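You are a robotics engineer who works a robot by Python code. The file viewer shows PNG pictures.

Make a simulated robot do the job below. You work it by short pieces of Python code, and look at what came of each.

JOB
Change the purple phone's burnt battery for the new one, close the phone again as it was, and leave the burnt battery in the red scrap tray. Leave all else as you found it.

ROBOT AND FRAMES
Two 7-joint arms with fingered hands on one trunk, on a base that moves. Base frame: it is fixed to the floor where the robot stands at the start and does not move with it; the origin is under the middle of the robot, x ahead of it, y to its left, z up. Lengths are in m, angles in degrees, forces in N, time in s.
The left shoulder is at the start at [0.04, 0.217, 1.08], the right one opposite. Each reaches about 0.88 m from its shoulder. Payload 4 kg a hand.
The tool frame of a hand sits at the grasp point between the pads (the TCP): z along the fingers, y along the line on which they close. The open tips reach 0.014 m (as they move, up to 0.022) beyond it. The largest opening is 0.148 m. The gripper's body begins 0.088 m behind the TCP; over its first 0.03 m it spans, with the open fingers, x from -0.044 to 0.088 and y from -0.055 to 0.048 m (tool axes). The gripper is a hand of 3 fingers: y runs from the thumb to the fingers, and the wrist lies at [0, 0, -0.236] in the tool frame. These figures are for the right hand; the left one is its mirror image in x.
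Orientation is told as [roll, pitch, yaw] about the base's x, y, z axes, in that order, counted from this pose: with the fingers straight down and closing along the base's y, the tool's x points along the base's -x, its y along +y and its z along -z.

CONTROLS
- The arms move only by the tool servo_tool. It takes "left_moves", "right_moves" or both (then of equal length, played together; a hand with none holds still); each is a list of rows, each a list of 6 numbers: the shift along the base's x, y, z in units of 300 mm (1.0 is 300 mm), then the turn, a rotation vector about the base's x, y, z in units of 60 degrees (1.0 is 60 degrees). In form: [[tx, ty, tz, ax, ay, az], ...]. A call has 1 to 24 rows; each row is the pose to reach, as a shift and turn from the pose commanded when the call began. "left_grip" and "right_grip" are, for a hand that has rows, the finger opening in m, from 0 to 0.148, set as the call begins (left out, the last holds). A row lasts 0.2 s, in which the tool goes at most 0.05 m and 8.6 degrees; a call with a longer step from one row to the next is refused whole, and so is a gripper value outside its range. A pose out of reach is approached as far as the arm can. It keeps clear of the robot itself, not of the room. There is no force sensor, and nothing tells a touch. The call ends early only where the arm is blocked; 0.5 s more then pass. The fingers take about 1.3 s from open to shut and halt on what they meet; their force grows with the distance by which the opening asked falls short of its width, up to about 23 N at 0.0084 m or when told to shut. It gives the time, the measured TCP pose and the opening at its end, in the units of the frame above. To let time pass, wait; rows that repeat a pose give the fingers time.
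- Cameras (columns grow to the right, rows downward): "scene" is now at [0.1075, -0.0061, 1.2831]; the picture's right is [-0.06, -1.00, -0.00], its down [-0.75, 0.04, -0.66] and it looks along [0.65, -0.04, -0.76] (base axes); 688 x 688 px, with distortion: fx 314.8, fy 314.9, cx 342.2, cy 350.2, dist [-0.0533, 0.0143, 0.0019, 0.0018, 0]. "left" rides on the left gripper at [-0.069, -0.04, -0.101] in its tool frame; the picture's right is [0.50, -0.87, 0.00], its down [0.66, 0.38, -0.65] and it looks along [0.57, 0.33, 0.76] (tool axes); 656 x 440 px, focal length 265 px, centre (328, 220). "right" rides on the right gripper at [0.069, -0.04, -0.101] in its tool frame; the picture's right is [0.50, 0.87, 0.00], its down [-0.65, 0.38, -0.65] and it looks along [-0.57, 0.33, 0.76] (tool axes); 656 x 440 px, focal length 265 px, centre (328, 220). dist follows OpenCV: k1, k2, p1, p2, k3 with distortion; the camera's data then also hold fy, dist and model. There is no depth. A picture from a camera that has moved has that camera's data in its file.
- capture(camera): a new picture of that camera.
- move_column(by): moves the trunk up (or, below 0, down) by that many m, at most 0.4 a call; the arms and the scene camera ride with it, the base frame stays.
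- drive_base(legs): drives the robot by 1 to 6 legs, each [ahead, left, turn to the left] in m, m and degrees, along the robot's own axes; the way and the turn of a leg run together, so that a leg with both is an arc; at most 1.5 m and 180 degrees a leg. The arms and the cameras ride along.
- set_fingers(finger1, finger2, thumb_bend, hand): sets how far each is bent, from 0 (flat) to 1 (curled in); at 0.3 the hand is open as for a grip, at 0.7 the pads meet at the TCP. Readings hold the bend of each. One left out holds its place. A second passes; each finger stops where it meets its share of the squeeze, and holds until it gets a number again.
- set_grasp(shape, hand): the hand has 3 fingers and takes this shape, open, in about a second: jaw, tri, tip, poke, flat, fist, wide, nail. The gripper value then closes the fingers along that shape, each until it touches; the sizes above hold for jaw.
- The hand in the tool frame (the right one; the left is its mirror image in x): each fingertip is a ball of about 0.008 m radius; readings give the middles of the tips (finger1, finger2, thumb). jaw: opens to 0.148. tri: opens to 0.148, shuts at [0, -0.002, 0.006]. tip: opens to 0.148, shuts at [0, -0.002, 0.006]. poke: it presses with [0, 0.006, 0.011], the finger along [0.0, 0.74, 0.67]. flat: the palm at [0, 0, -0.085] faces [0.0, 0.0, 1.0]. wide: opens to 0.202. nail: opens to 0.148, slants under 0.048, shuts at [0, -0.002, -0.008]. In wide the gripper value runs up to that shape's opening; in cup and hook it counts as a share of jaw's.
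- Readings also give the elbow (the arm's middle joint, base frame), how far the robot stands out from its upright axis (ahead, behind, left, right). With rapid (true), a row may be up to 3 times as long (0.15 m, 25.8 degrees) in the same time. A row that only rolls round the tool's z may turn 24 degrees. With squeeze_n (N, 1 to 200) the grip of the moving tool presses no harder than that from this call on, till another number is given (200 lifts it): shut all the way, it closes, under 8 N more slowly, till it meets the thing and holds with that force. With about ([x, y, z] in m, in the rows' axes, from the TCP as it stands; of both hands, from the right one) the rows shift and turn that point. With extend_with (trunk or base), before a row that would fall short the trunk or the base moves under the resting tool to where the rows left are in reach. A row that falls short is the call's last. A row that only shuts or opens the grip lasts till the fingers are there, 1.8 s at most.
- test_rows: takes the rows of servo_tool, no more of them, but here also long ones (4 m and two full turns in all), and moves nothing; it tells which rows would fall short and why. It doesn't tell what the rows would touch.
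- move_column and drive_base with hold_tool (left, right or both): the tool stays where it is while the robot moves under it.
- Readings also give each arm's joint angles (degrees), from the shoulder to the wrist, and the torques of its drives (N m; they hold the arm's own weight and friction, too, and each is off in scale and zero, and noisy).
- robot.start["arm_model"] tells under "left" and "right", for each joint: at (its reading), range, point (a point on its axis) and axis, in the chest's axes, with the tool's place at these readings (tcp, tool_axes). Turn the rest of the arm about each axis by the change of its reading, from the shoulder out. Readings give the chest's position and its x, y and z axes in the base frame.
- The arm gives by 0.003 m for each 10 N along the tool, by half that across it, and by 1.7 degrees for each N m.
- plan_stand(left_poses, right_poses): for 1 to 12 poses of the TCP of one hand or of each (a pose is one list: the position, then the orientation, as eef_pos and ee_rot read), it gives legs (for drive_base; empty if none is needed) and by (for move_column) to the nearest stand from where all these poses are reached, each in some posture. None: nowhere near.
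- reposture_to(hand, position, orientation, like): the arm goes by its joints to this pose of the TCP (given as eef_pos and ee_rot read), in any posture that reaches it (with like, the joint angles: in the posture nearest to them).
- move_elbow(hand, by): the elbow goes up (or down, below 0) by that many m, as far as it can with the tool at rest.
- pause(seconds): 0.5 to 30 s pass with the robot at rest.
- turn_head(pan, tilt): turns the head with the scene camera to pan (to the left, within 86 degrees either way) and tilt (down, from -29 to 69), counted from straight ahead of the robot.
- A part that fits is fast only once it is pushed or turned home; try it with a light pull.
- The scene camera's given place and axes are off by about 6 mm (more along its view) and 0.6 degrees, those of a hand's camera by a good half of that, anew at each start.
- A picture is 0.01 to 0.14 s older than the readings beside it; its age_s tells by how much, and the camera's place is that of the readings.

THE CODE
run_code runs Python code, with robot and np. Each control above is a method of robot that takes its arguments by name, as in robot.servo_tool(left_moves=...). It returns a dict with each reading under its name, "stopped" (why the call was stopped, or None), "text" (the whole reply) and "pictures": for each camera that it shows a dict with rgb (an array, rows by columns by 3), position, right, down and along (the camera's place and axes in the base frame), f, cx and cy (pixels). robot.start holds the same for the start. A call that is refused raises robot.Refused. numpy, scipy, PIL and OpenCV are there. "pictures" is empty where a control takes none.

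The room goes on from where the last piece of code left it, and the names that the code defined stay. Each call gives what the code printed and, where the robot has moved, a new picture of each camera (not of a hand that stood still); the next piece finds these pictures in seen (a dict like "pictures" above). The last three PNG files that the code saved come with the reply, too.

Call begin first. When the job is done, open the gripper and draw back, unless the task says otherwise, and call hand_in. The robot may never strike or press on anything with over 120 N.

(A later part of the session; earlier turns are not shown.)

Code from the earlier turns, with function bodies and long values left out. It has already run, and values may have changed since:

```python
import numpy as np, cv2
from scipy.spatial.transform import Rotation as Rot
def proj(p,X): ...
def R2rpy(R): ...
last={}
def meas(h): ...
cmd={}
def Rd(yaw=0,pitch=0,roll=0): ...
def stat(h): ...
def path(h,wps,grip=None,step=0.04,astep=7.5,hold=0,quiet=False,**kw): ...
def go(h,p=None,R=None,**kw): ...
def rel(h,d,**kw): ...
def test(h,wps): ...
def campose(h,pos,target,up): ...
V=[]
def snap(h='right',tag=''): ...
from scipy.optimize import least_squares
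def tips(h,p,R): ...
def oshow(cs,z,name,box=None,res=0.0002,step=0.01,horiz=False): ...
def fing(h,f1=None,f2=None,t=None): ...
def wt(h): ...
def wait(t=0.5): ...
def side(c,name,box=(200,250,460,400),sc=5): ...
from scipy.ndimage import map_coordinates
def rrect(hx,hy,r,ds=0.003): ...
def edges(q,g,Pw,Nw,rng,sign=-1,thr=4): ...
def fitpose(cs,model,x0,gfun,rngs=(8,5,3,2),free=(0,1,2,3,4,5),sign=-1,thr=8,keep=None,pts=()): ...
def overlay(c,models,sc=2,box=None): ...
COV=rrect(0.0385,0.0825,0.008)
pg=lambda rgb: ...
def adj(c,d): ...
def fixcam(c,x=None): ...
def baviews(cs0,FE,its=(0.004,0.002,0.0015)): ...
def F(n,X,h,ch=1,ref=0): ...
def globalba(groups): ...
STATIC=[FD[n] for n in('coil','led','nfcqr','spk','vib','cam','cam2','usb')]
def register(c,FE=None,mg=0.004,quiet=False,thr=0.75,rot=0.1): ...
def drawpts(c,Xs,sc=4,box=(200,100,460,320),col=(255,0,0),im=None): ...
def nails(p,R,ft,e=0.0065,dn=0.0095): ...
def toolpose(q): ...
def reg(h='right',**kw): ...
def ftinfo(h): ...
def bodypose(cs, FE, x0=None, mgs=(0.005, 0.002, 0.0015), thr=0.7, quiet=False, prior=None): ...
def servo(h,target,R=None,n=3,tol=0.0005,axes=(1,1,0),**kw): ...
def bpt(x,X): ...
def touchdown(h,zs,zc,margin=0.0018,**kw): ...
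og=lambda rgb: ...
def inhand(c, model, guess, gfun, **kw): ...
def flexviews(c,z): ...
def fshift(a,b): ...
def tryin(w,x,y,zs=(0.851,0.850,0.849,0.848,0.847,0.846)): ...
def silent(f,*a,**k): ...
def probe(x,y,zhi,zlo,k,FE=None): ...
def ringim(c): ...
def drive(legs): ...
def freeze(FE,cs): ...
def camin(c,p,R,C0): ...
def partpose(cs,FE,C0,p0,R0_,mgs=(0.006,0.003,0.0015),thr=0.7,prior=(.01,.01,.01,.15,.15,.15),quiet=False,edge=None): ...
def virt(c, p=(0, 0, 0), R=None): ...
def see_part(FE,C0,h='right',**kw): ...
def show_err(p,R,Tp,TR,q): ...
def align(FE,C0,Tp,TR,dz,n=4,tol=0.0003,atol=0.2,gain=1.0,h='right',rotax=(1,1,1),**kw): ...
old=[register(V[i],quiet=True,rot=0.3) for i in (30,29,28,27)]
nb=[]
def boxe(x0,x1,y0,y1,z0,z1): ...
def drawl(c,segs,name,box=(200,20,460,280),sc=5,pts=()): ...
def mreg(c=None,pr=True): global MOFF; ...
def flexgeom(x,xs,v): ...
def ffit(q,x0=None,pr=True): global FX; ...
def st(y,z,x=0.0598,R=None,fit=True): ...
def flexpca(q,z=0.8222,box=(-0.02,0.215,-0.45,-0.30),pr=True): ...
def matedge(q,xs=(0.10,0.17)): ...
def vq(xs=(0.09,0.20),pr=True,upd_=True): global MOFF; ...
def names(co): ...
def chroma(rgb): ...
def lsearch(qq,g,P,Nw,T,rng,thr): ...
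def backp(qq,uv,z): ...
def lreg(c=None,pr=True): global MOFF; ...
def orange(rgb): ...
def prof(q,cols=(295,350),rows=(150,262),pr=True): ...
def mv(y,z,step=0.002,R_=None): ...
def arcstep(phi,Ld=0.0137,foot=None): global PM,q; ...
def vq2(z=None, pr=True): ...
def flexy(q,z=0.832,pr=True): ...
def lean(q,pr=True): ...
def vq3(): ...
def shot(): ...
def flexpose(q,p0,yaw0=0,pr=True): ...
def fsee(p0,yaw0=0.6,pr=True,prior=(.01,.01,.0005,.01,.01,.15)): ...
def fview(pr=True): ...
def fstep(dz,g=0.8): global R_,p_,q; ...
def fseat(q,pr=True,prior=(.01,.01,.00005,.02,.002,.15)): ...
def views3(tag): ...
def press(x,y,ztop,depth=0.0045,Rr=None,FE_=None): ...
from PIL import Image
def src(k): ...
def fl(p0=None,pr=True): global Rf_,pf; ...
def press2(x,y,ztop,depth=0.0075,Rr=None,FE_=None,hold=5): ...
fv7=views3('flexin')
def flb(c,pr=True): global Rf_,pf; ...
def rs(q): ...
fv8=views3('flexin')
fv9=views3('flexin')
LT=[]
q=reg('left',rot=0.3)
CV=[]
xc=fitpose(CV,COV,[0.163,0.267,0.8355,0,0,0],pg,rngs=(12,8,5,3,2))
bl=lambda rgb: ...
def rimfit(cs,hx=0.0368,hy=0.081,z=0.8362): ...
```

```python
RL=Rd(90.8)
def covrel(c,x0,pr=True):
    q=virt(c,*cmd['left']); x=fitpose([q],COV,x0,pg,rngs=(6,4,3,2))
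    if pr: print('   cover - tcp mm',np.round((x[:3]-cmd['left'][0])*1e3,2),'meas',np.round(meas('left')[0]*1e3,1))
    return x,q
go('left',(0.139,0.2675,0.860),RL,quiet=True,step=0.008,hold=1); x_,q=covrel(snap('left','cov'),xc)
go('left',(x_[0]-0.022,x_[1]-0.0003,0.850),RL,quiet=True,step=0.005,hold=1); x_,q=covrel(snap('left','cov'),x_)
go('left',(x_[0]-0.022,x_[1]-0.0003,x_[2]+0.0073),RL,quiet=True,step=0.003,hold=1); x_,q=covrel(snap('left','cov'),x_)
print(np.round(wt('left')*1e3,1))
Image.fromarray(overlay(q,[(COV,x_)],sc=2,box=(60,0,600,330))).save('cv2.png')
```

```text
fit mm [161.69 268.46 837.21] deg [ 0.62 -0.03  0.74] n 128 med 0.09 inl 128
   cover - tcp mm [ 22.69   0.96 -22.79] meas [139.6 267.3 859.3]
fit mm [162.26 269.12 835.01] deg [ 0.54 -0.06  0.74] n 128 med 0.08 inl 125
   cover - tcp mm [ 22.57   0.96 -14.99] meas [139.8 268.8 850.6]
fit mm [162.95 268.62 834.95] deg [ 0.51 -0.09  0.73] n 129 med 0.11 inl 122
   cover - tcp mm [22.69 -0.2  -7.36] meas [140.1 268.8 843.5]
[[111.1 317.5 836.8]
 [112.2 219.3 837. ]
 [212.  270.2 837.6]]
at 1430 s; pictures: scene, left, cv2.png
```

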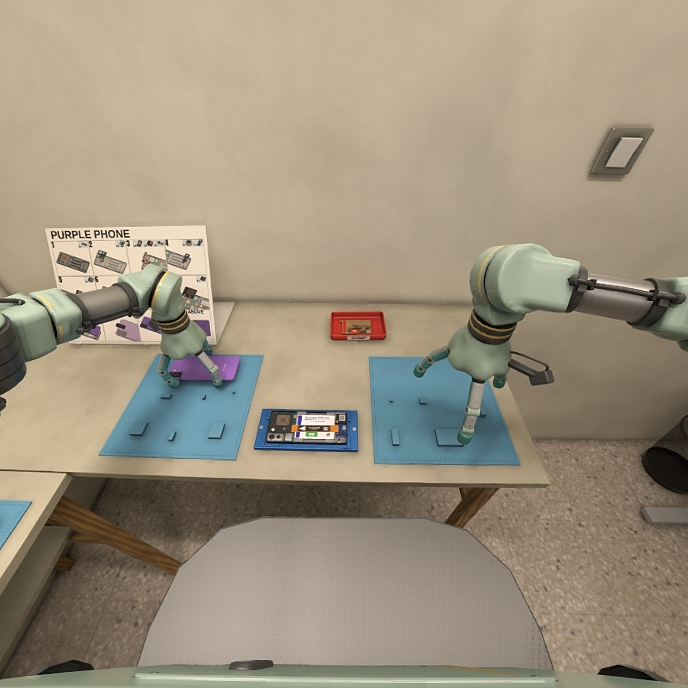

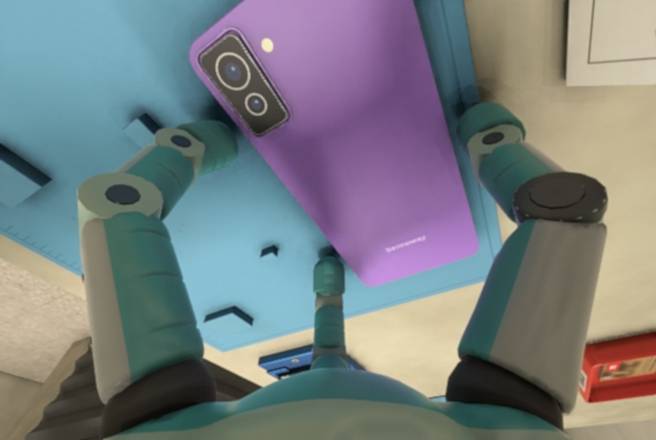

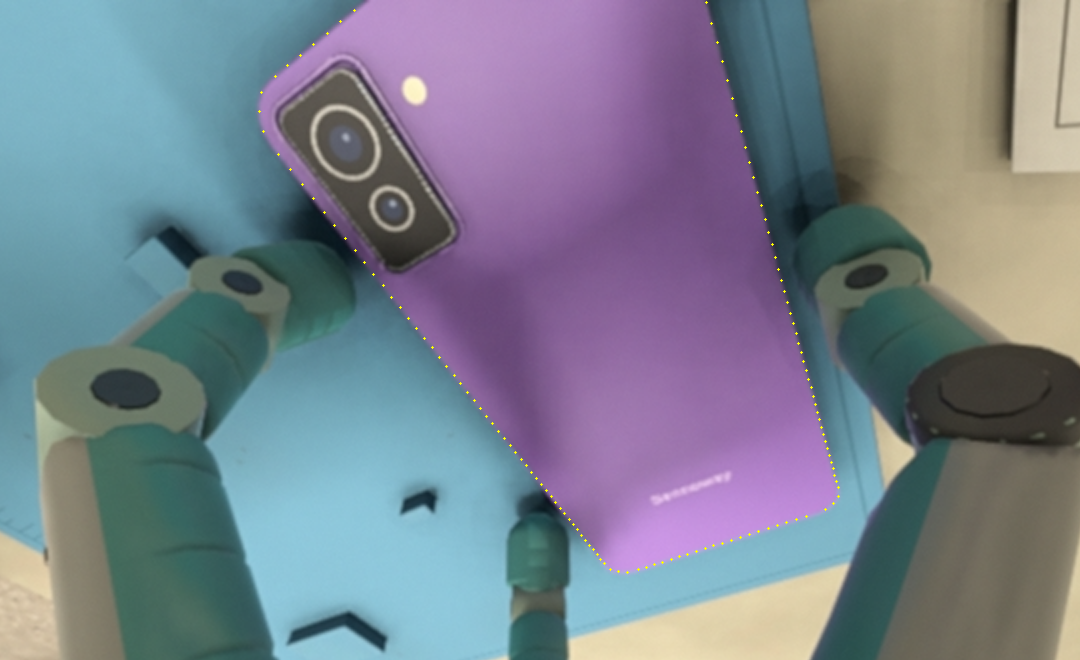

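```python
xref=x_.copy(); stat('left')
go('left',None,None,quiet=True,squeeze_n=9)
print(last['left_bend'])
fing('left',0.45,0.45,0.375); wait(0.5); ftinfo('left'); x_,q=covrel(snap('left','cov'),x_)
fing('left',0.54,0.54,0.43); wait(1.0); ftinfo('left'); x_,q=covrel(snap('left','cov'),x_)
Image.fromarray(overlay(q,[(COV,x_)],sc=2,box=(60,0,600,330))).save('cv3.png')
```

```text
left t=1429.9 pos [0.1401 0.2688 0.8435] rpy [ 0.   0.1 90.8] err mm [-0.2  0.   1.2] deg [-0.1 -0.   0. ] w 0.0961 stopped None
[0.44, 0.44, 0.38]
bend [0.45, 0.45, 0.38] r [54.6 54.7 70.7] z [6.7 7.  5.5] None
 r [54.6 54.7 71.5] zt [6.7 7.  6.5] w 0.095 [0.45, 0.45, 0.38]
fit mm [162.92 268.57 834.82] deg [ 0.51 -0.03  0.72] n 129 med 0.11 inl 124
   cover - tcp mm [22.66 -0.25 -7.49] meas [140.1 268.8 843.7]
bend [0.5, 0.49, 0.43] r [45.9 46.5 63.9] z [5.6 5.7 7.1] None
 r [45.9 47.2 63.4] zt [5.6 6.4 6.6] w 0.0807 [0.49, 0.49, 0.43]
fit mm [159.9  268.69 832.75] deg [0.49 0.43 0.98] n 118 med 0.11 inl 105
   cover - tcp mm [19.64 -0.13 -9.56] meas [140.7 269.1 845.1]
at 1434 s; pictures: scene, left, cv3.png
```

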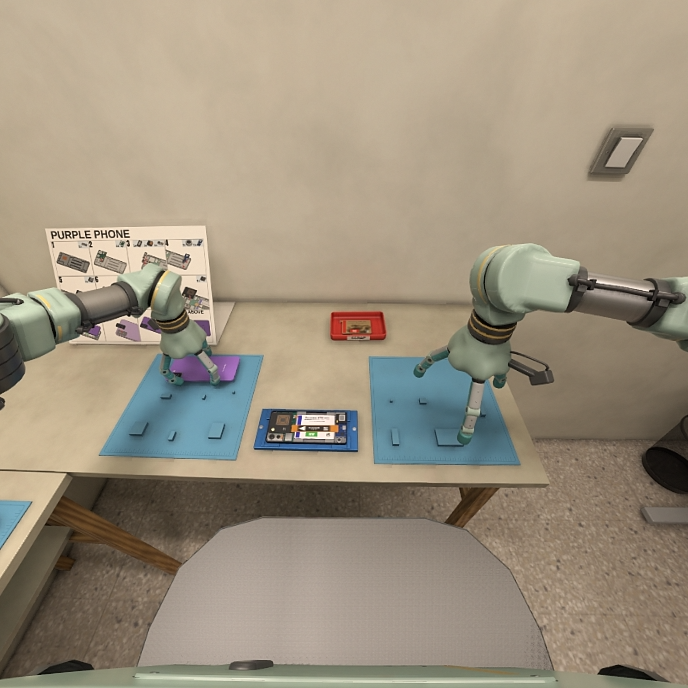

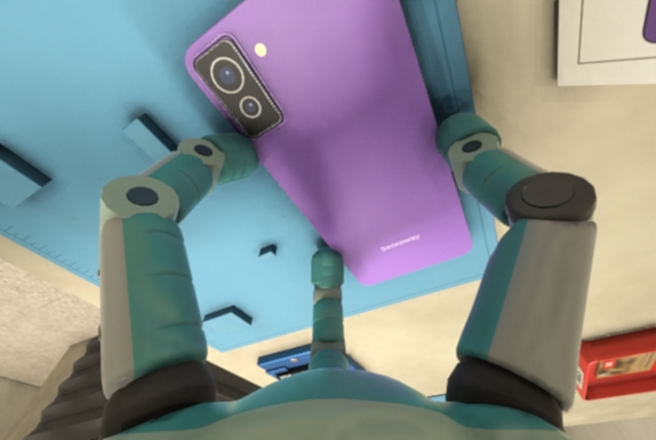

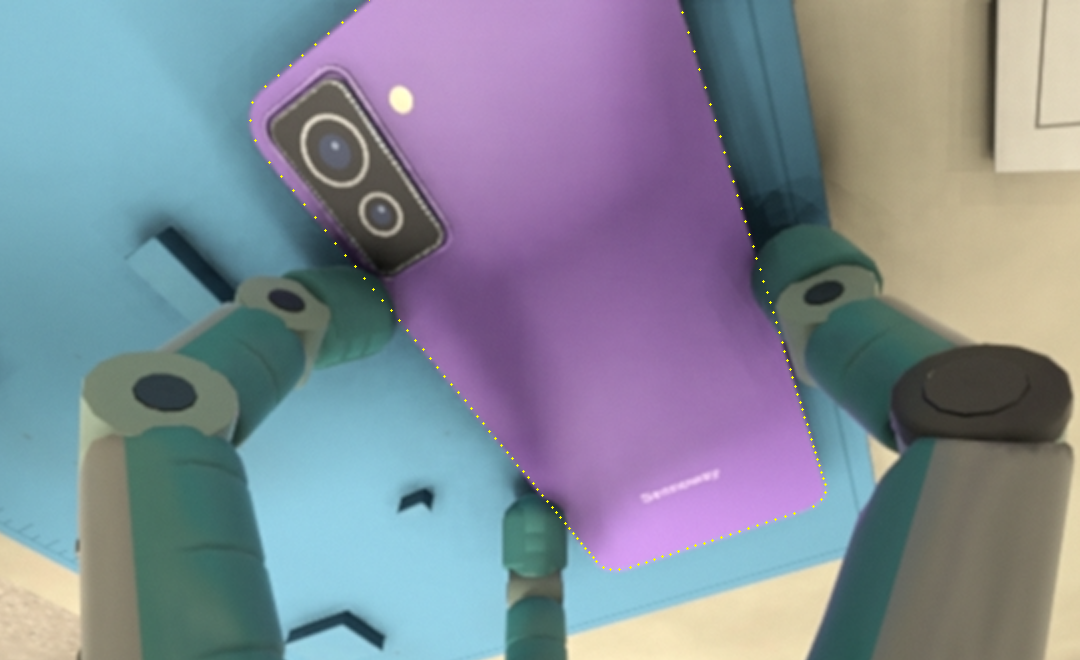

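```python
for dz in (0.003,0.003):
    rel('left',(0,0,dz),quiet=True,step=0.0015,hold=2); x_,q=covrel(snap('left','cov'),x_+[0,0,dz*0.5,0,0,0]); ftinfo('left')
wait(2); x_,q=covrel(snap('left','cov'),x_); ftinfo('left')
Image.fromarray(overlay(q,[(COV,x_)],sc=2,box=(60,0,600,330))).save('cv4.png')
```

```text
fit mm [160.65 268.72 834.3 ] deg [ 0.51 -0.02  1.04] n 113 med 0.12 inl 104
   cover - tcp mm [ 20.39  -0.1  -11.01] meas [138.9 268.8 846.3]
 r [44.3 46.6 59.9] zt [6.4 6.3 4.8] w 0.076 [0.5, 0.49, 0.45]
fit mm [160.1  268.64 835.84] deg [0.49 1.   1.15] n 108 med 0.13 inl 101
   cover - tcp mm [ 19.84  -0.18 -12.47] meas [140.2 269.5 848.9]
 r [44.6 46.5 57.3] zt [6.1 6.4 7.2] w 0.0744 [0.5, 0.49, 0.45]
fit mm [160.14 268.61 835.78] deg [0.5  1.11 1.16] n 107 med 0.13 inl 100
   cover - tcp mm [ 19.88  -0.21 -12.53] meas [140.4 269.6 849. ]
 r [44.6 46.5 57.3] zt [6.1 6.4 7.2] w 0.0744 [0.5, 0.49, 0.45]
at 1438 s; pictures: scene, left, cv4.png
```

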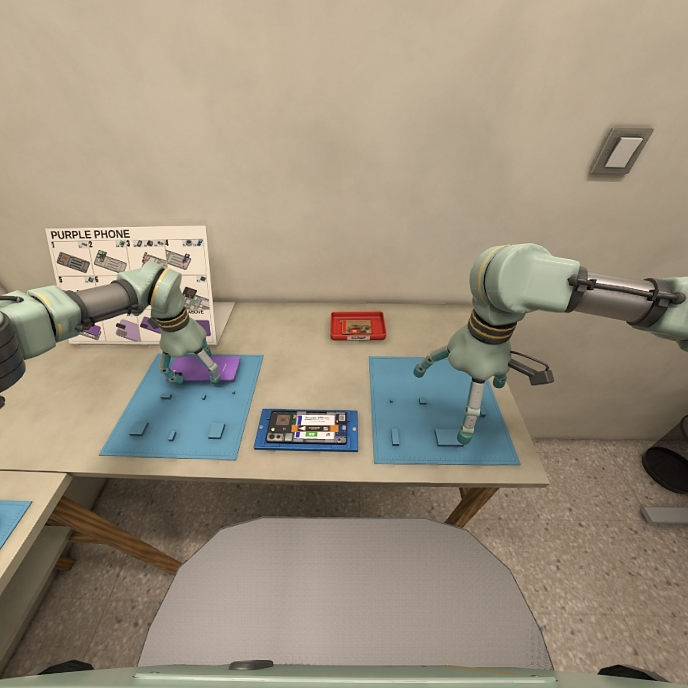

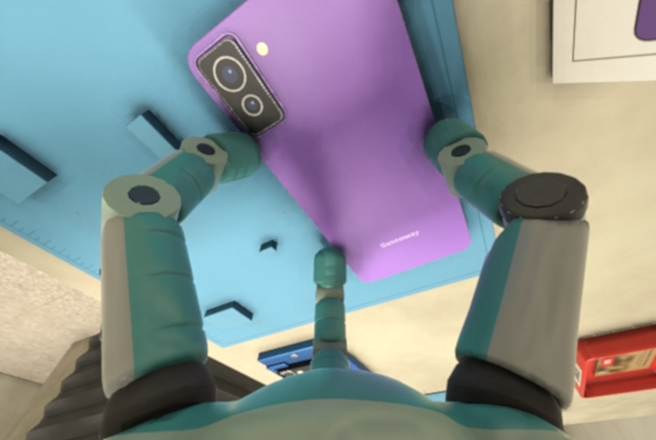

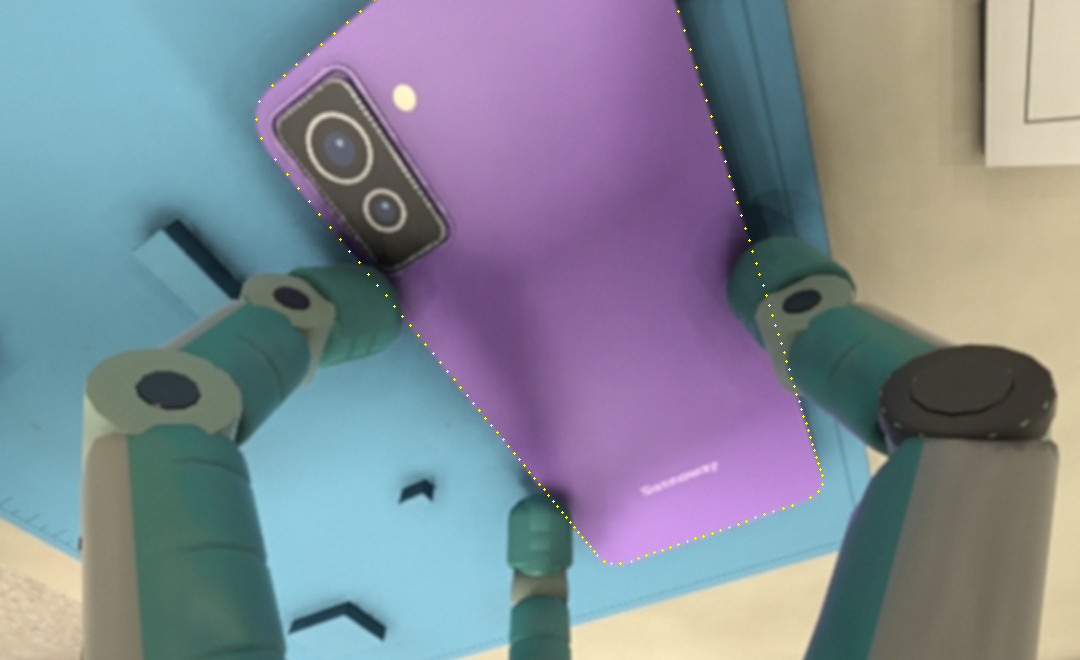

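```python
fing('left',0.43,0.43,0.36); wait(0.5); x_,q=covrel(snap('left','cov'),x_); ftinfo('left')
yw=np.degrees(x_[5]); RL=Rd(90.8+yw-0.73)
tz=x_[2]+0.0038
go('left',(x_[0]-0.0212,x_[1],0.843),RL,quiet=True,step=0.003,hold=1); x_,q=covrel(snap('left','cov'),x_)
go('left',(x_[0]-0.0212,x_[1],x_[2]+0.0038),RL,quiet=True,step=0.002,hold=1); x_,q=covrel(snap('left','cov'),x_); ftinfo('left')
print(np.round(wt('left')*1e3,1))
```

```text
bend [0.43, 0.43, 0.37] r [57.8 57.6 74. ] z [5.7 6.3 5.8] None
fit mm [159.76 268.31 835.97] deg [0.51 0.05 1.19] n 131 med 0.09 inl 127
   cover - tcp mm [ 19.5   -0.51 -12.34] meas [140.6 269.8 848.5]
 r [57.8 57.6 74. ] zt [5.7 6.3 5.8] w 0.0991 [0.43, 0.43, 0.36]
fit mm [159.2  267.31 836.01] deg [ 0.53 -0.18  1.24] n 131 med 0.1 inl 125
   cover - tcp mm [20.63 -1.   -6.99] meas [138.9 269.6 841.8]
fit mm [159.82 266.68 836.37] deg [ 0.52 -0.15  1.16] n 130 med 0.11 inl 123
   cover - tcp mm [21.82 -0.63 -3.44] meas [138.2 268.8 838.1]
 r [57.8 57.6 74. ] zt [5.7 6.3 5.8] w 0.0991 [0.43, 0.43, 0.36]
[[108.6 318.5 832.4]
 [110.4 218.4 831.7]
 [212.2 270.2 832.4]]
at 1441 s; pictures: scene, left
```

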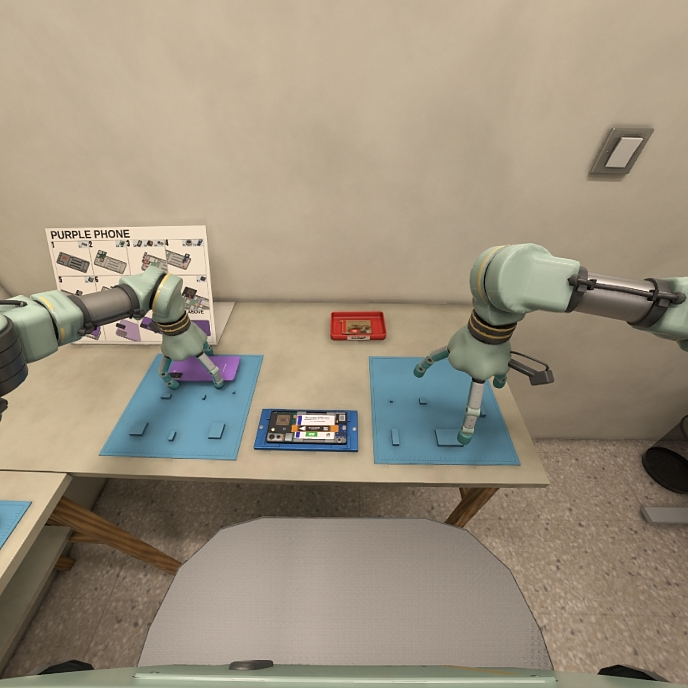

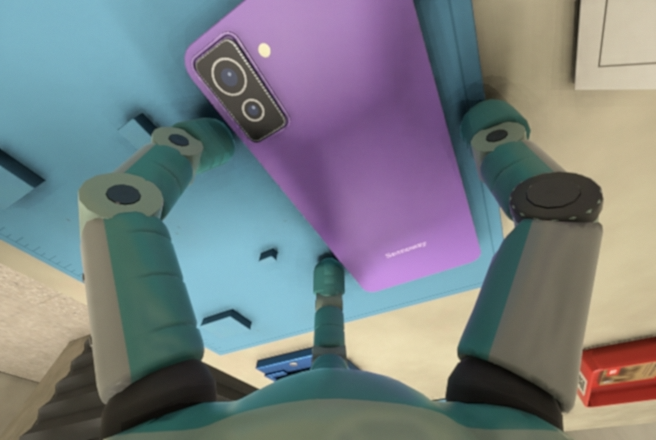

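```python
rel('left',(0,0,0.0006),quiet=True,hold=1); x_,q=covrel(snap('left','cov'),x_)
fing('left',0.46,0.46,0.38); wait(0.5); ftinfo('left'); x_,q=covrel(snap('left','cov'),x_)
fing('left',0.54,0.54,0.44); wait(1.0); ftinfo('left'); x_,q=covrel(snap('left','cov'),x_)
for dz in (0.003,0.004):
    rel('left',(0,0,dz),quiet=True,step=0.0015,hold=2); x_,q=covrel(snap('left','cov'),x_+[0,0,dz*0.8,0,0,0]); ftinfo('left')
wait(2); x_,q=covrel(snap('left','cov'),x_); ftinfo('left')
Image.fromarray(overlay(q,[(COV,x_)],sc=2,box=(60,0,600,330))).save('cv5.png')
```

```text
fit mm [160.25 267.3  835.62] deg [ 0.53 -0.18  1.16] n 129 med 0.11 inl 120
   cover - tcp mm [22.25 -0.01 -4.79] meas [138.5 268.6 840.3]
bend [0.46, 0.46, 0.39] r [52.5 52.5 69.1] z [6.1 6.8 7.3] None
 r [52.5 52.5 69.8] zt [6.1 6.8 6.1] w 0.0919 [0.46, 0.46, 0.39]
fit mm [159.43 267.35 835.6 ] deg [ 0.52 -0.09  1.01] n 130 med 0.11 inl 124
   cover - tcp mm [21.43  0.04 -4.81] meas [138.4 268.6 840.3]
bend [0.48, 0.48, 0.43] r [47.4 48.3 62.7] z [6.9 6.1 6.9] None
 r [47.4 48.8 62.7] zt [6.9 6.1 6.9] w 0.0824 [0.48, 0.48, 0.43]
fit mm [156.14 267.58 835.64] deg [ 0.5  -0.35  1.47] n 119 med 0.09 inl 110
   cover - tcp mm [18.14  0.27 -4.77] meas [138.5 268.6 840.3]
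fit mm [156.12 267.57 838.63] deg [ 0.5  -0.37  1.48] n 119 med 0.11 inl 109
   cover - tcp mm [18.12  0.26 -4.78] meas [137.4 267.4 842.8]
 r [47.4 48.8 62.7] zt [6.9 6.1 6.9] w 0.0824 [0.48, 0.48, 0.43]
fit mm [156.11 267.57 842.56] deg [ 0.46 -0.36  1.47] n 120 med 0.13 inl 111
   cover - tcp mm [18.11  0.26 -4.85] meas [137.7 267.8 847.4]
 r [47.4 48.8 62.7] zt [6.9 6.1 6.9] w 0.0824 [0.48, 0.48, 0.43]
fit mm [156.1  267.56 842.53] deg [ 0.46 -0.4   1.48] n 119 med 0.11 inl 111
   cover - tcp mm [18.1   0.26 -4.88] meas [137.6 267.9 847.5]
 r [47.4 48.8 62.7] zt [6.9 6.1 6.9] w 0.0824 [0.48, 0.48, 0.43]
at 1449 s; pictures: scene, left, cv5.png
```

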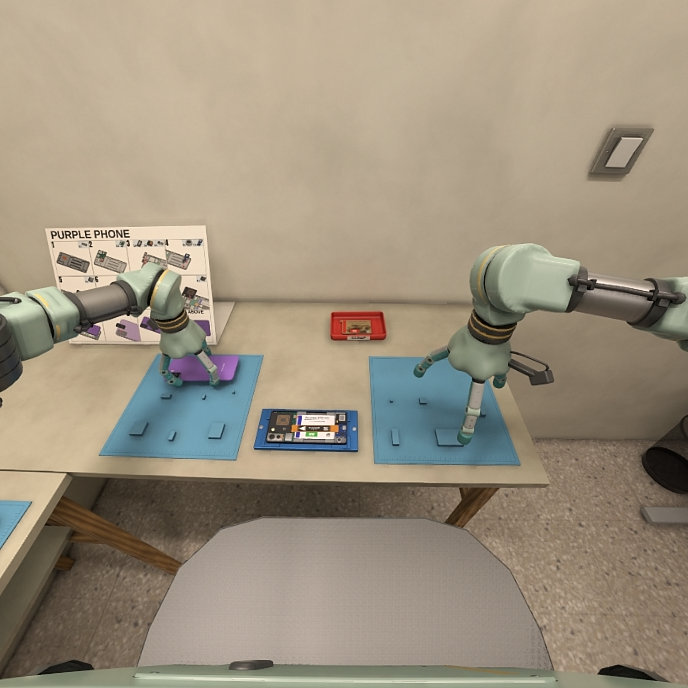

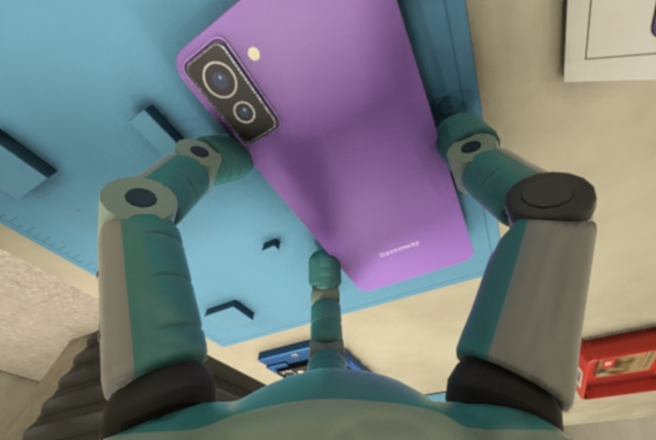

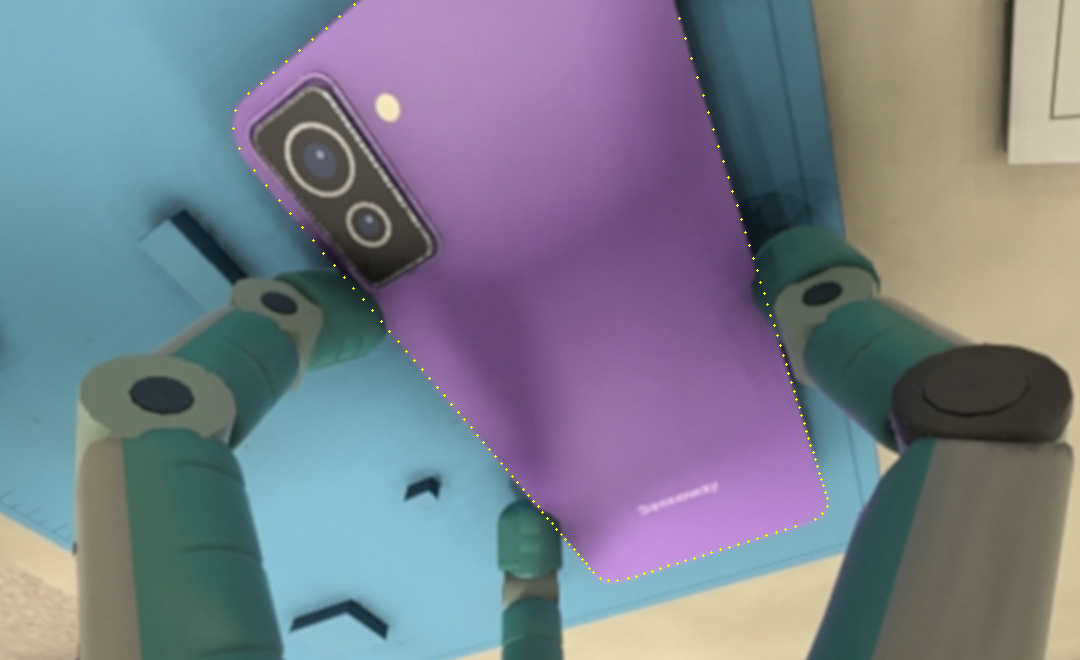

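```python
CIN=(cmd['left'][1].T@(x_[:3]-cmd['left'][0]), cmd['left'][1].T@Rot.from_rotvec(x_[3:]).as_matrix())
go('left',(0.138,0.2673,0.878),RL,quiet=True,step=0.006)
RLp=Rd(89.55)
go('left',(-0.0177,-0.002,0.878),RLp,quiet=True,step=0.012,hold=1)
go('left',(-0.0177,-0.002,0.860),RLp,quiet=True,step=0.005,hold=2)
def covguess(p,R): return np.r_[p+R@CIN[0],Rot.from_matrix(R@CIN[1]).as_rotvec()]
c=snap('left','cov'); x_,q=covrel(c,covguess(*cmd['left'])); ftinfo('left')
pb_o,Rb_o=campose('right',np.array([-0.02,-0.285,0.895]),np.array([0,0.0,0.895]),[0,0,-1])
print(pb_o,R2rpy(Rb_o),np.round(tips('right',pb_o,Rb_o)*1e3))
test('right',[(pb_o+[0,-0.02,0.06],Rb_o),(pb_o,Rb_o)])
```

```text
fit mm [  0.24  -2.27 855.06] deg [-0.   -0.56 -0.07] n 120 med 0.16 inl 111
   cover - tcp mm [17.94 -0.27 -4.94] meas [-17.5  -0.1 860.2]
 r [47.4 48.8 62.6] zt [6.9 6.1 6.8] w 0.0822 [0.48, 0.48, 0.43]
[-0.0109 -0.1575  0.8891] [ 30.0271 -40.9432  44.5667] [[ -83. -175.  854.]
 [  -7. -100.  947.]
 [  58. -184.  854.]]
every row is in reach
right fingertips at the last pose, as now bent (base frame): [[0.596, -0.263, 0.854], [0.695, -0.221, 0.947], [0.724, -0.324, 0.855]]
at 1459 s; pictures: scene, left
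```

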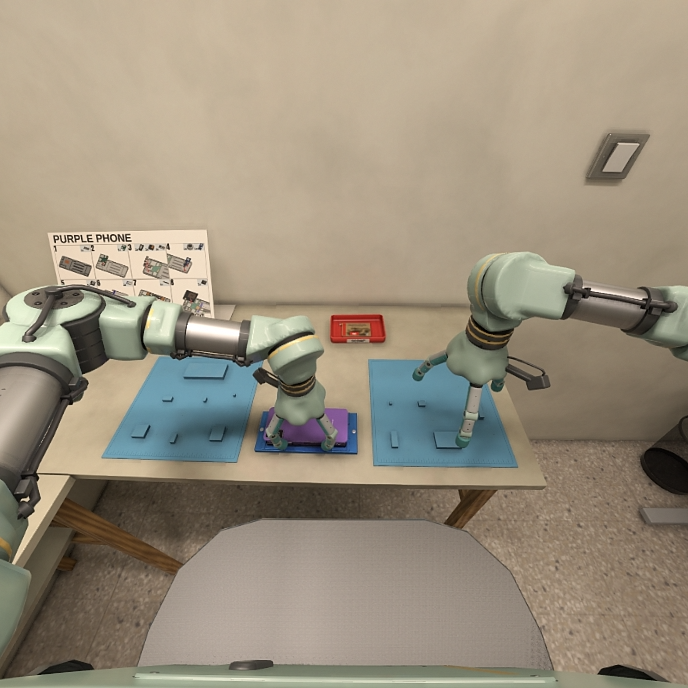

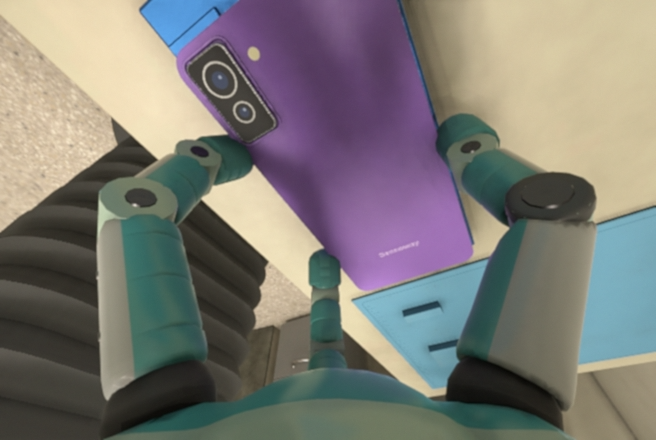

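```python
yb=lambda rgb: np.clip(rgb[...,2].astype(float)-rgb[...,0],-25,25)*2
t=LT[3]
Image.fromarray(cv2.resize(t['rgb'],None,fx=2,fy=2,interpolation=cv2.INTER_CUBIC)).save('lt3.png')
q2=LT[2]
for uv,z in (((358,304),0.8217),((490,266),0.8217),((650,221),0.8217),((435,393),0.8217),((147,5),0.8297),((366,286),0.8297),((485,250),0.8297)):
    print(uv,np.round(backp(q2,uv,z)*1e3,1))
```

```text
(358, 304) [ -68.4 -132.2  821.7]
(490, 266) [  46.4 -134.   821.7]
(650, 221) [ 147.4 -136.8  821.7]
(435, 393) [ -72.4 -416.4  821.7]
(147, 5) [-44.6 103.4 829.7]
(366, 286) [-46.4 -99.3 829.7]
(485, 250) [  44.2 -101.5  829.7]
at 1459 s; pictures: lt3.png
```

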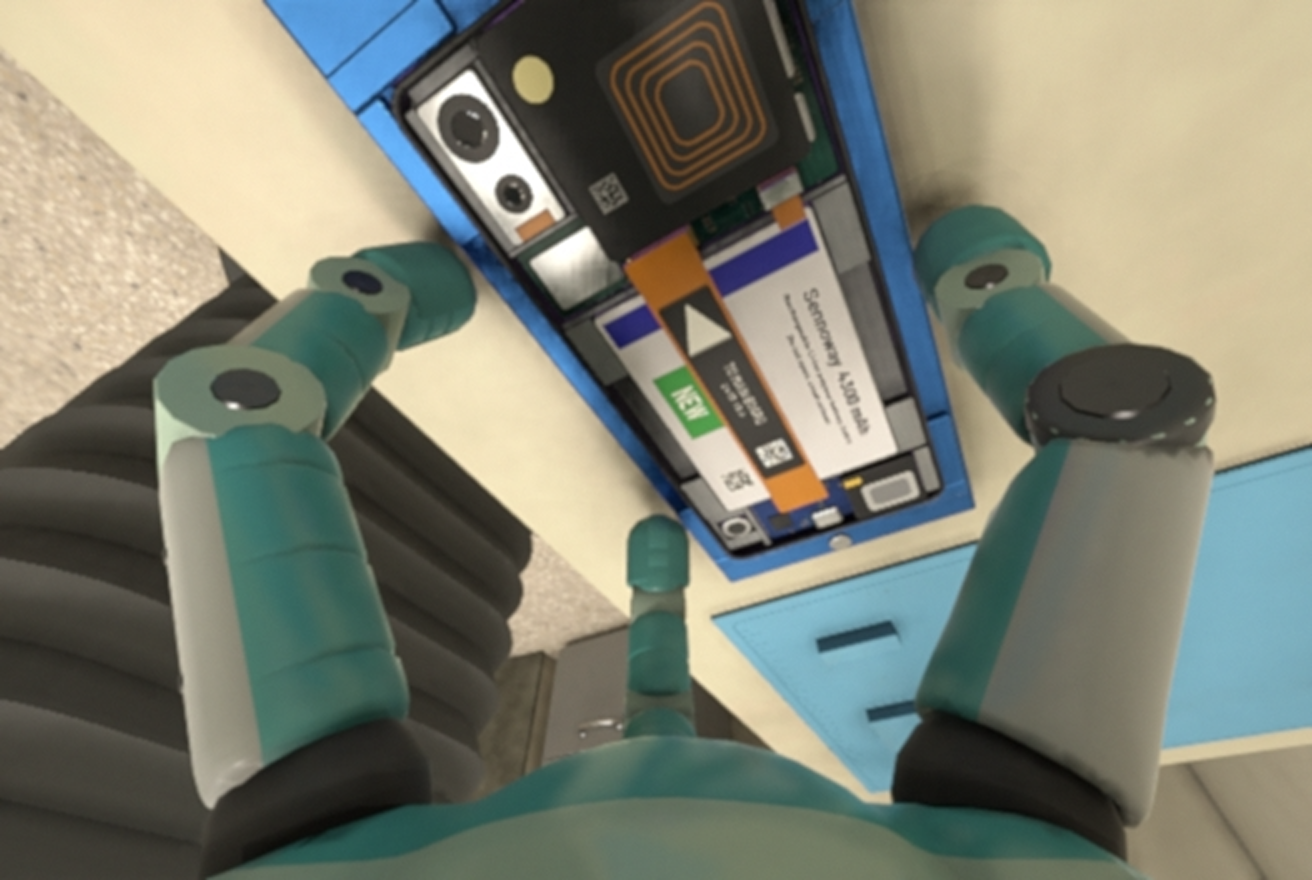

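```python
def lineP(a,b,n,ds):
    a,b=np.array(a,float),np.array(b,float); k=int(np.linalg.norm(b-a)/ds)+1
    return [(a+(b-a)*s,np.array(n,float)) for s in np.linspace(0,1,k)]
BG=[]
BG+=lineP((-0.0458,-0.098,0.8297),(-0.0458,-0.089,0.8297),(-1,0,0),0.003)+lineP((-0.0455,-0.04,0.8297),(-0.0452,0.035,0.8297),(-1,0,0),0.004)+lineP((-0.0452,0.058,0.8327),(-0.0450,0.080,0.8327),(-1,0,0),0.003)+lineP((-0.0448,0.090,0.8297),(-0.0448,0.099,0.8297),(-1,0,0),0.0015)
BG+=lineP((0.0445,-0.098,0.8297),(0.0445,-0.089,0.8297),(1,0,0),0.003)+lineP((0.0446,-0.082,0.8327),(0.0448,-0.055,0.8327),(1,0,0),0.004)+lineP((0.045,-0.045,0.8297),(0.0455,0.048,0.8297),(1,0,0),0.003)
BG+=lineP((-0.042,-0.0995,0.8297),(0.041,-0.1013,0.8297),(0,-1,0),0.004)
BG+=lineP((-0.064,-0.1322,0.8217),(0.145,-0.1367,0.8217),(0,1,0),0.008)+lineP((-0.0685,-0.14,0.8217),(-0.072,-0.39,0.8217),(-1,0,0),0.02)
BGR=lineP((-0.043,0.0885,0.8327),(-0.027,0.0885,0.8327),(0,1,0),0.001)
gl=lambda rgb: rgb[...,2].astype(float)
def ridge(q,g,Pw,Nw,rng):
    uv=proj(q,Pw); out=[]
    t=proj(q,Pw+np.cross(Nw,[0,0,1])*0.001)-uv; t/=np.linalg.norm(t,axis=1)[:,None]; nn=np.stack([-t[:,1],t[:,0]],1)
    ss=np.arange(-rng-2,rng+2.01,0.25)
    for k in range(len(uv)):
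        pts=uv[k]+ss[:,None]*nn[k]
        if pts.min()<1: continue
        v=np.mean([map_coordinates(g,[(pts+a*t[k])[:,1],(pts+a*t[k])[:,0]],order=1) for a in(-1,0,1)],0)
        d=np.minimum(v[:-16],v[16:])-v[8:-8]; i=np.argmax(d)
        if d[i]<12 or i in(0,len(d)-1): continue
        w=np.clip(d-0.6*d[i],0,None)*(np.abs(np.arange(len(d))-i)<8); out.append((k,uv[k]+((ss[8:-8]*w).sum()/w.sum())*nn[k],nn[k]))
    return out
def teach(ts):
    M=[]
    for L,kind in ((BG,'e'),(BGR,'r')):
        Pw=np.array([a for a,_ in L]); Nw=np.array([b for _,b in L]); acc={}
        for t in ts:
            E=edges(t,yb(t['rgb']),Pw,Nw,4,-1,45) if kind=='e' else ridge(t,gl(t['rgb']),Pw,Nw,5)
            for k,uv,nn in E: acc.setdefault(k,[]).append((backp(t,uv,Pw[k][2])-Pw[k])@Nw[k])
        ks_=[k for k in acc]; M.append((np.array([Pw[k]+Nw[k]*np.mean(acc[k]) for k in ks_]),Nw[ks_]))
    return M
BGM=teach([LT[2],LT[3]]); print(len(BGM[0][0]),len(BGM[1][0]),np.round(BGM[1][0][:,1]*1e3,2))
def bgreg(c,mask=None,d0=None,pr=True,rot=0.3):
    d=np.zeros(6) if d0 is None else d0.copy(); g1,g2=yb(c['rgb']),gl(c['rgb'])
    for rng in (7,3,2):
        q=adj(c,d); E=[]
        for (Pw,Nw),kind in zip(BGM,'er'):
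            e=edges(q,g1,Pw,Nw,rng,-1,45) if kind=='e' else ridge(q,g2,Pw,Nw,rng)
            uv0=proj(q,Pw)
            for k,uv,nn in e:
                if mask is not None and (mask[int(round(uv[1])),int(round(uv[0]))] or mask[int(round(uv0[k][1])),int(round(uv0[k][0]))]): continue
                E.append((Pw[k],uv,nn,kind))
        X=np.array([e[0] for e in E]); UV=np.array([e[1] for e in E]); NN=np.array([e[2] for e in E])
        f=lambda z: np.r_[((proj(adj(c,z),X)-UV)*NN).sum(1)/0.25,z/np.r_[[0.003]*3,[np.radians(rot)]*3]]
        o=least_squares(f,d,x_scale=0.001,loss='soft_l1',f_scale=1.5); d=o.x
    q=adj(c,d); q['tcp'],q['R']=toolpose(q); q['d']=d; q['E']=E
    if pr: print('bg tcp',np.round(q['tcp']*1e3,2),np.round(R2rpy(q['R']),2),'n',len(E),'ridge',sum(e[3]=='r' for e in E),'med px %.2f'%(np.median(np.abs(f(d)[:-6]))*0.25),'sd',np.round(np.sqrt(np.diag(np.linalg.inv(o.jac.T@o.jac)))[:3]*1e3,2))
    return q
i0=[i for i,v in enumerate(V) if v['rgb'] is LT[0]['rgb']][0]
for k in range(4):
    qq=bgreg(V[i0+k],d0=np.array([0,0.0015,0,0,0,0])); print('   static',np.round(LT[k]['tcp']*1e3,2),np.round(R2rpy(LT[k]['R']),2))
```

```text
128 16 [89.44 89.33 89.34 89.34 89.32 89.32 89.32 89.3  89.3  89.3  89.29 89.27 89.27 89.27 89.25 89.24]
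bg tcp [-23.13   2.22 883.37] [ 0.18  0.12 89.71] n 141 ridge 16 med px 0.08 sd [0.19 0.13 0.09]
   static [-23.12   2.26 883.83] [ 0.17  0.13 89.76]
bg tcp [-22.67   3.14 864.61] [ 0.18  0.15 89.76] n 143 ridge 16 med px 0.06 sd [0.12 0.09 0.07]
   static [-22.69   3.17 864.8 ] [ 0.13  0.15 89.77]
bg tcp [-22.45   3.01 853.84] [ 0.2   0.16 89.77] n 143 ridge 16 med px 0.03 sd [0.1  0.08 0.06]
   static [-22.44   3.01 853.92] [ 0.21  0.13 89.77]
bg tcp [-22.01   0.22 848.35] [ 0.19  0.14 89.78] n 141 ridge 16 med px 0.03 sd [0.1  0.07 0.06]
   static [-22.02   0.22 848.28] [ 0.18  0.17 89.78]
at 1459 s; pictures: none, as the robot has not moved
```

```python
path('right',[(pb_o+[0,-0.02,0.06],Rb_o),(pb_o,Rb_o)],quiet=True)
CT=np.array([0.00015,0.0003,0.838]); CR=Rot.from_euler('z',-0.43,degrees=True).as_matrix()
FM=np.zeros((440,656),np.uint8)
for poly in ([(90,440),(92,175),(175,135),(215,125),(262,140),(262,180),(215,200),(180,225),(215,440)],[(300,240),(350,240),(352,440),(298,440)],[(428,110),(490,105),(530,165),(605,175),(605,440),(438,440),(490,225),(440,185)]):
    cv2.fillPoly(FM,[np.array(poly,np.int32)],1)
def covsee(pr=True):
    global dL,CIN
    c=snap('left','place'); p,R=cmd['left']
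    qv=virt(c,p,R)
    import io,contextlib
    with contextlib.redirect_stdout(io.StringIO()):
        x=fitpose([qv],COV,covguess(p,R),pg,rngs=(4,3,2),keep=lambda i,P_,uv: not FM[int(uv[1]),int(uv[0])])
    CIN=(R.T@(x[:3]-p),R.T@Rot.from_rotvec(x[3:]).as_matrix())
    Pm=COV[0]@Rot.from_rotvec(x[3:]).as_matrix().T+x[:3]; hull=cv2.convexHull(np.round(proj(fixcam(qv),Pm)).astype(np.int32))
    m=np.zeros((440,656),np.uint8); cv2.fillPoly(m,[hull],1); m=cv2.dilate(m,np.ones((5,5),np.uint8))|FM
    q=bgreg(c,mask=m,d0=dL,pr=False); dL=q['d']
    pc=q['tcp']+q['R']@CIN[0]; Rc=q['R']@CIN[1]
    if pr: print('cover err mm',np.round((pc-CT)*1e3,2),'deg',np.round(np.degrees(Rot.from_matrix(Rc@CR.T).as_rotvec()),2),'| tcp',np.round(q['tcp']*1e3,1),'cmd',np.round(p*1e3,1),'inhand',np.round(Rd(90)@CIN[0]*1e3,2),'n',len(q['E']),sum(e[3]=='r' for e in q['E']))
    return q,pc,Rc
def showE(q,pc,Rc,name):
    im=cv2.resize(q['rgb'],None,fx=3,fy=3,interpolation=cv2.INTER_CUBIC)
    for e in q['E']:
        u,v=proj(q,e[0])[0]; cv2.circle(im,(int(round((u+.5)*3-.5)),int(round((v+.5)*3-.5))),2,(255,0,0),-1)
    for u,v in proj(q,COV[0]@Rc.T+pc): cv2.circle(im,(int(round((u+.5)*3-.5)),int(round((v+.5)*3-.5))),1,(255,255,0),-1)
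    Image.fromarray(im[:1050,350:1600]).save(name)
dL=np.array([0,0.0015,0,0,0,0])
q,pc,Rc=covsee()
go('left',cmd['left'][0]+(CT+[0,0,0.008]-pc),quiet=True,step=0.003,hold=2); q,pc,Rc=covsee()
showE(q,pc,Rc,'e1.png'); cR=snap('right','obs'); side(cR,'s1.png',box=(230,220,450,340),sc=6)
```

```text
cover err mm [ 1.16 -0.32 16.76] deg [-0.03 -0.65  0.03] | tcp [-16.6   0.4 859.6] cmd [-17.7  -2.  860. ] inhand [17.93 -0.14 -4.79] n 54 16
cover err mm [-1.49 -1.08  7.85] deg [ 0.2  -0.45 -0.08] | tcp [-19.2  -0.3 850.8] cmd [-18.9  -1.7 851.2] inhand [17.91 -0.18 -4.89] n 77 16
at 1464 s; pictures: scene, right, left, e1.png, s1.png
```

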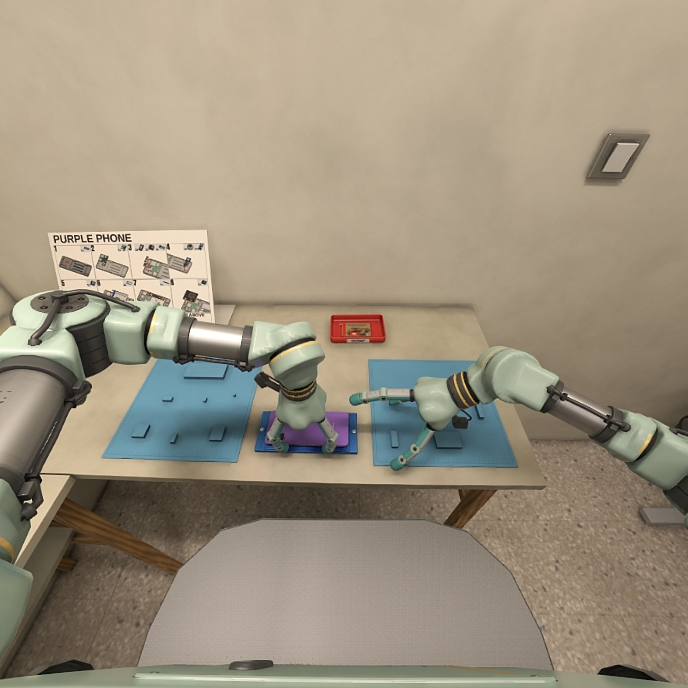

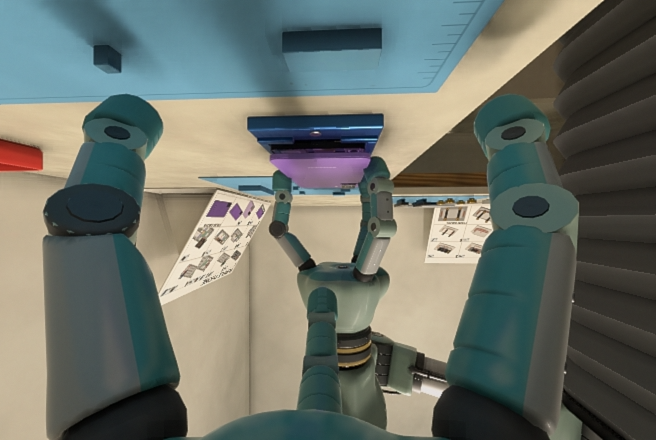

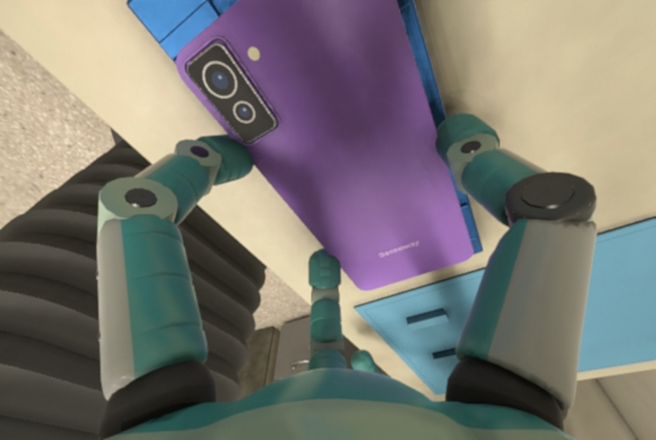

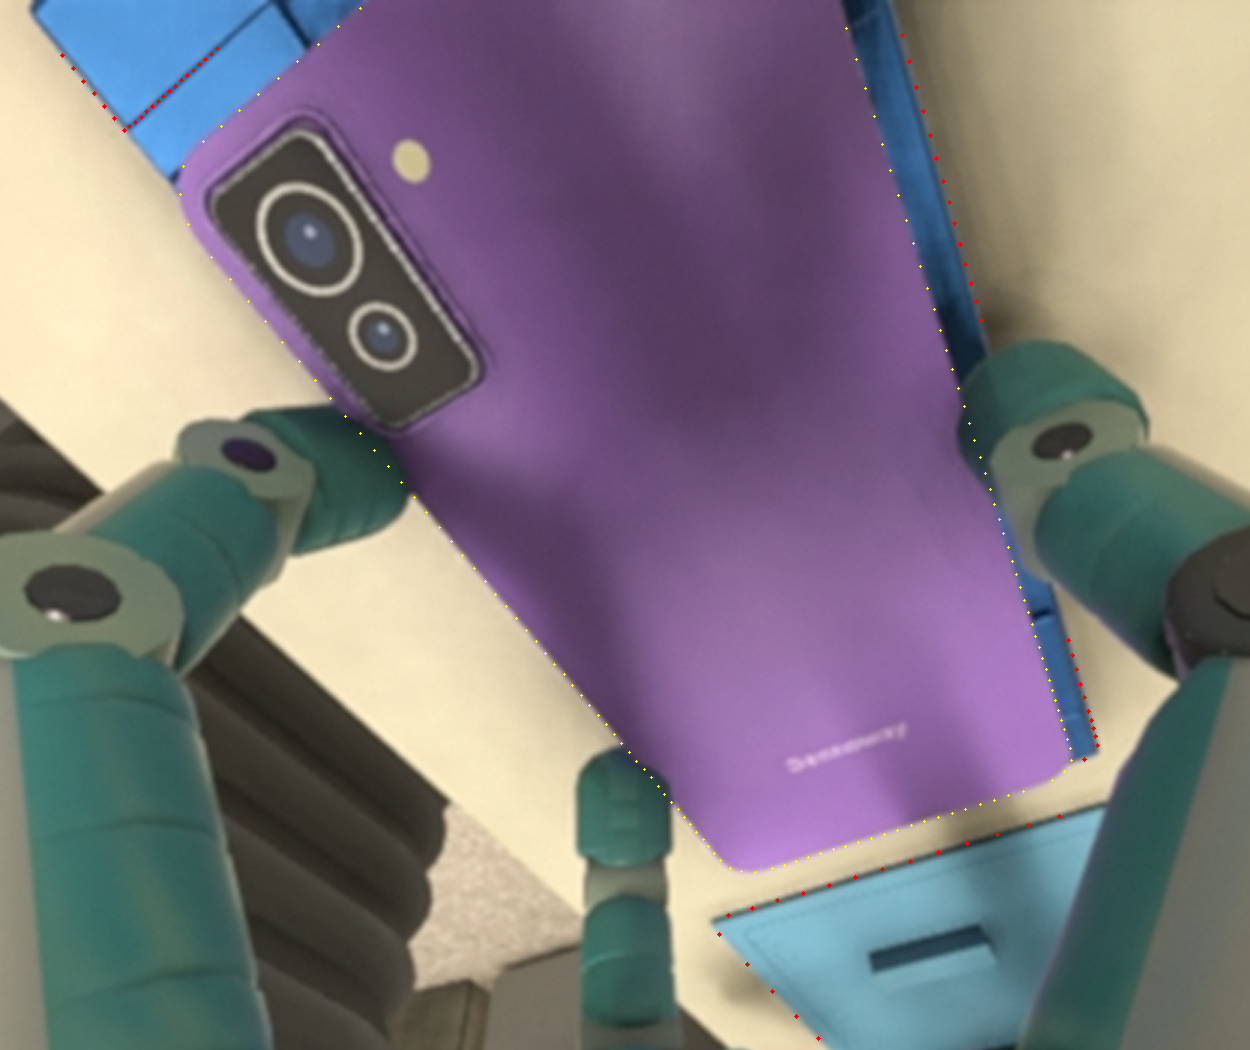

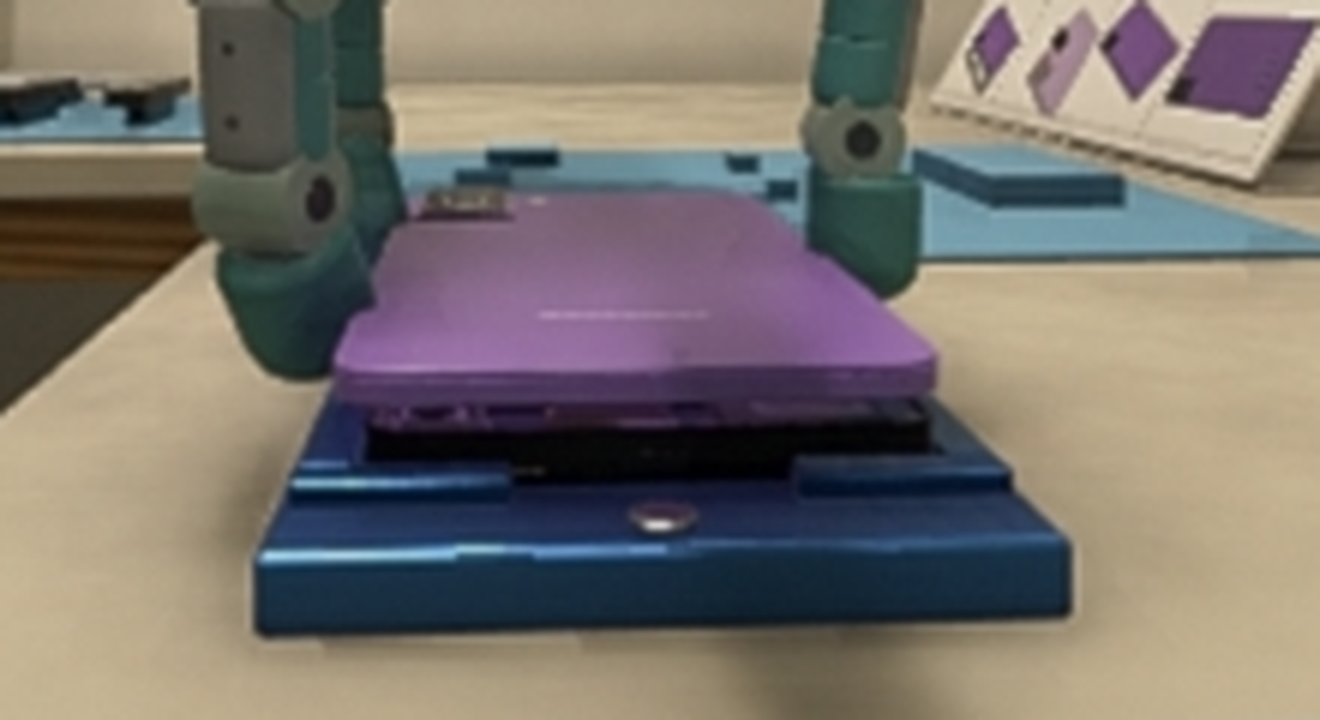

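```python
def cstep(h,g=0.8,rot=(0,0,0.8)):
    global q,pc,Rc
    e=CT+[0,0,h]-pc; e[:2]*=g
    rv=Rot.from_matrix(CR@Rc.T).as_rotvec()*rot; dR=Rot.from_rotvec(rv).as_matrix(); off=pc-q['tcp']
    go('left',cmd['left'][0]+e-(dR@off-off),dR@cmd['left'][1],quiet=True,step=0.0015,hold=2); q,pc,Rc=covsee()
cstep(0.006,rot=(0,0.8,0.8))
for k in range(6):
    cstep(0.0046,g=0.6,rot=(0,0,0.6))
    if np.abs((pc-CT)[:2]).max()<0.0003: break
showE(q,pc,Rc,'e2.png'); cR=snap('right','obs'); side(cR,'s2.png',box=(270,240,420,330),sc=9)
```

```text
cover err mm [-0.24  0.29  6.44] deg [ 0.22 -0.51 -0.09] | tcp [-18.    1.  849.4] cmd [-17.6  -0.8 849.5] inhand [17.89 -0.18 -4.91] n 77 16
cover err mm [-0.09  0.23  5.07] deg [-0.06 -0.05 -0.14] | tcp [-17.8   1.  847.8] cmd [-17.5  -1.  847.7] inhand [17.92 -0.19 -4.69] n 78 16
at 1466 s; pictures: scene, left, e2.png, s2.png
```

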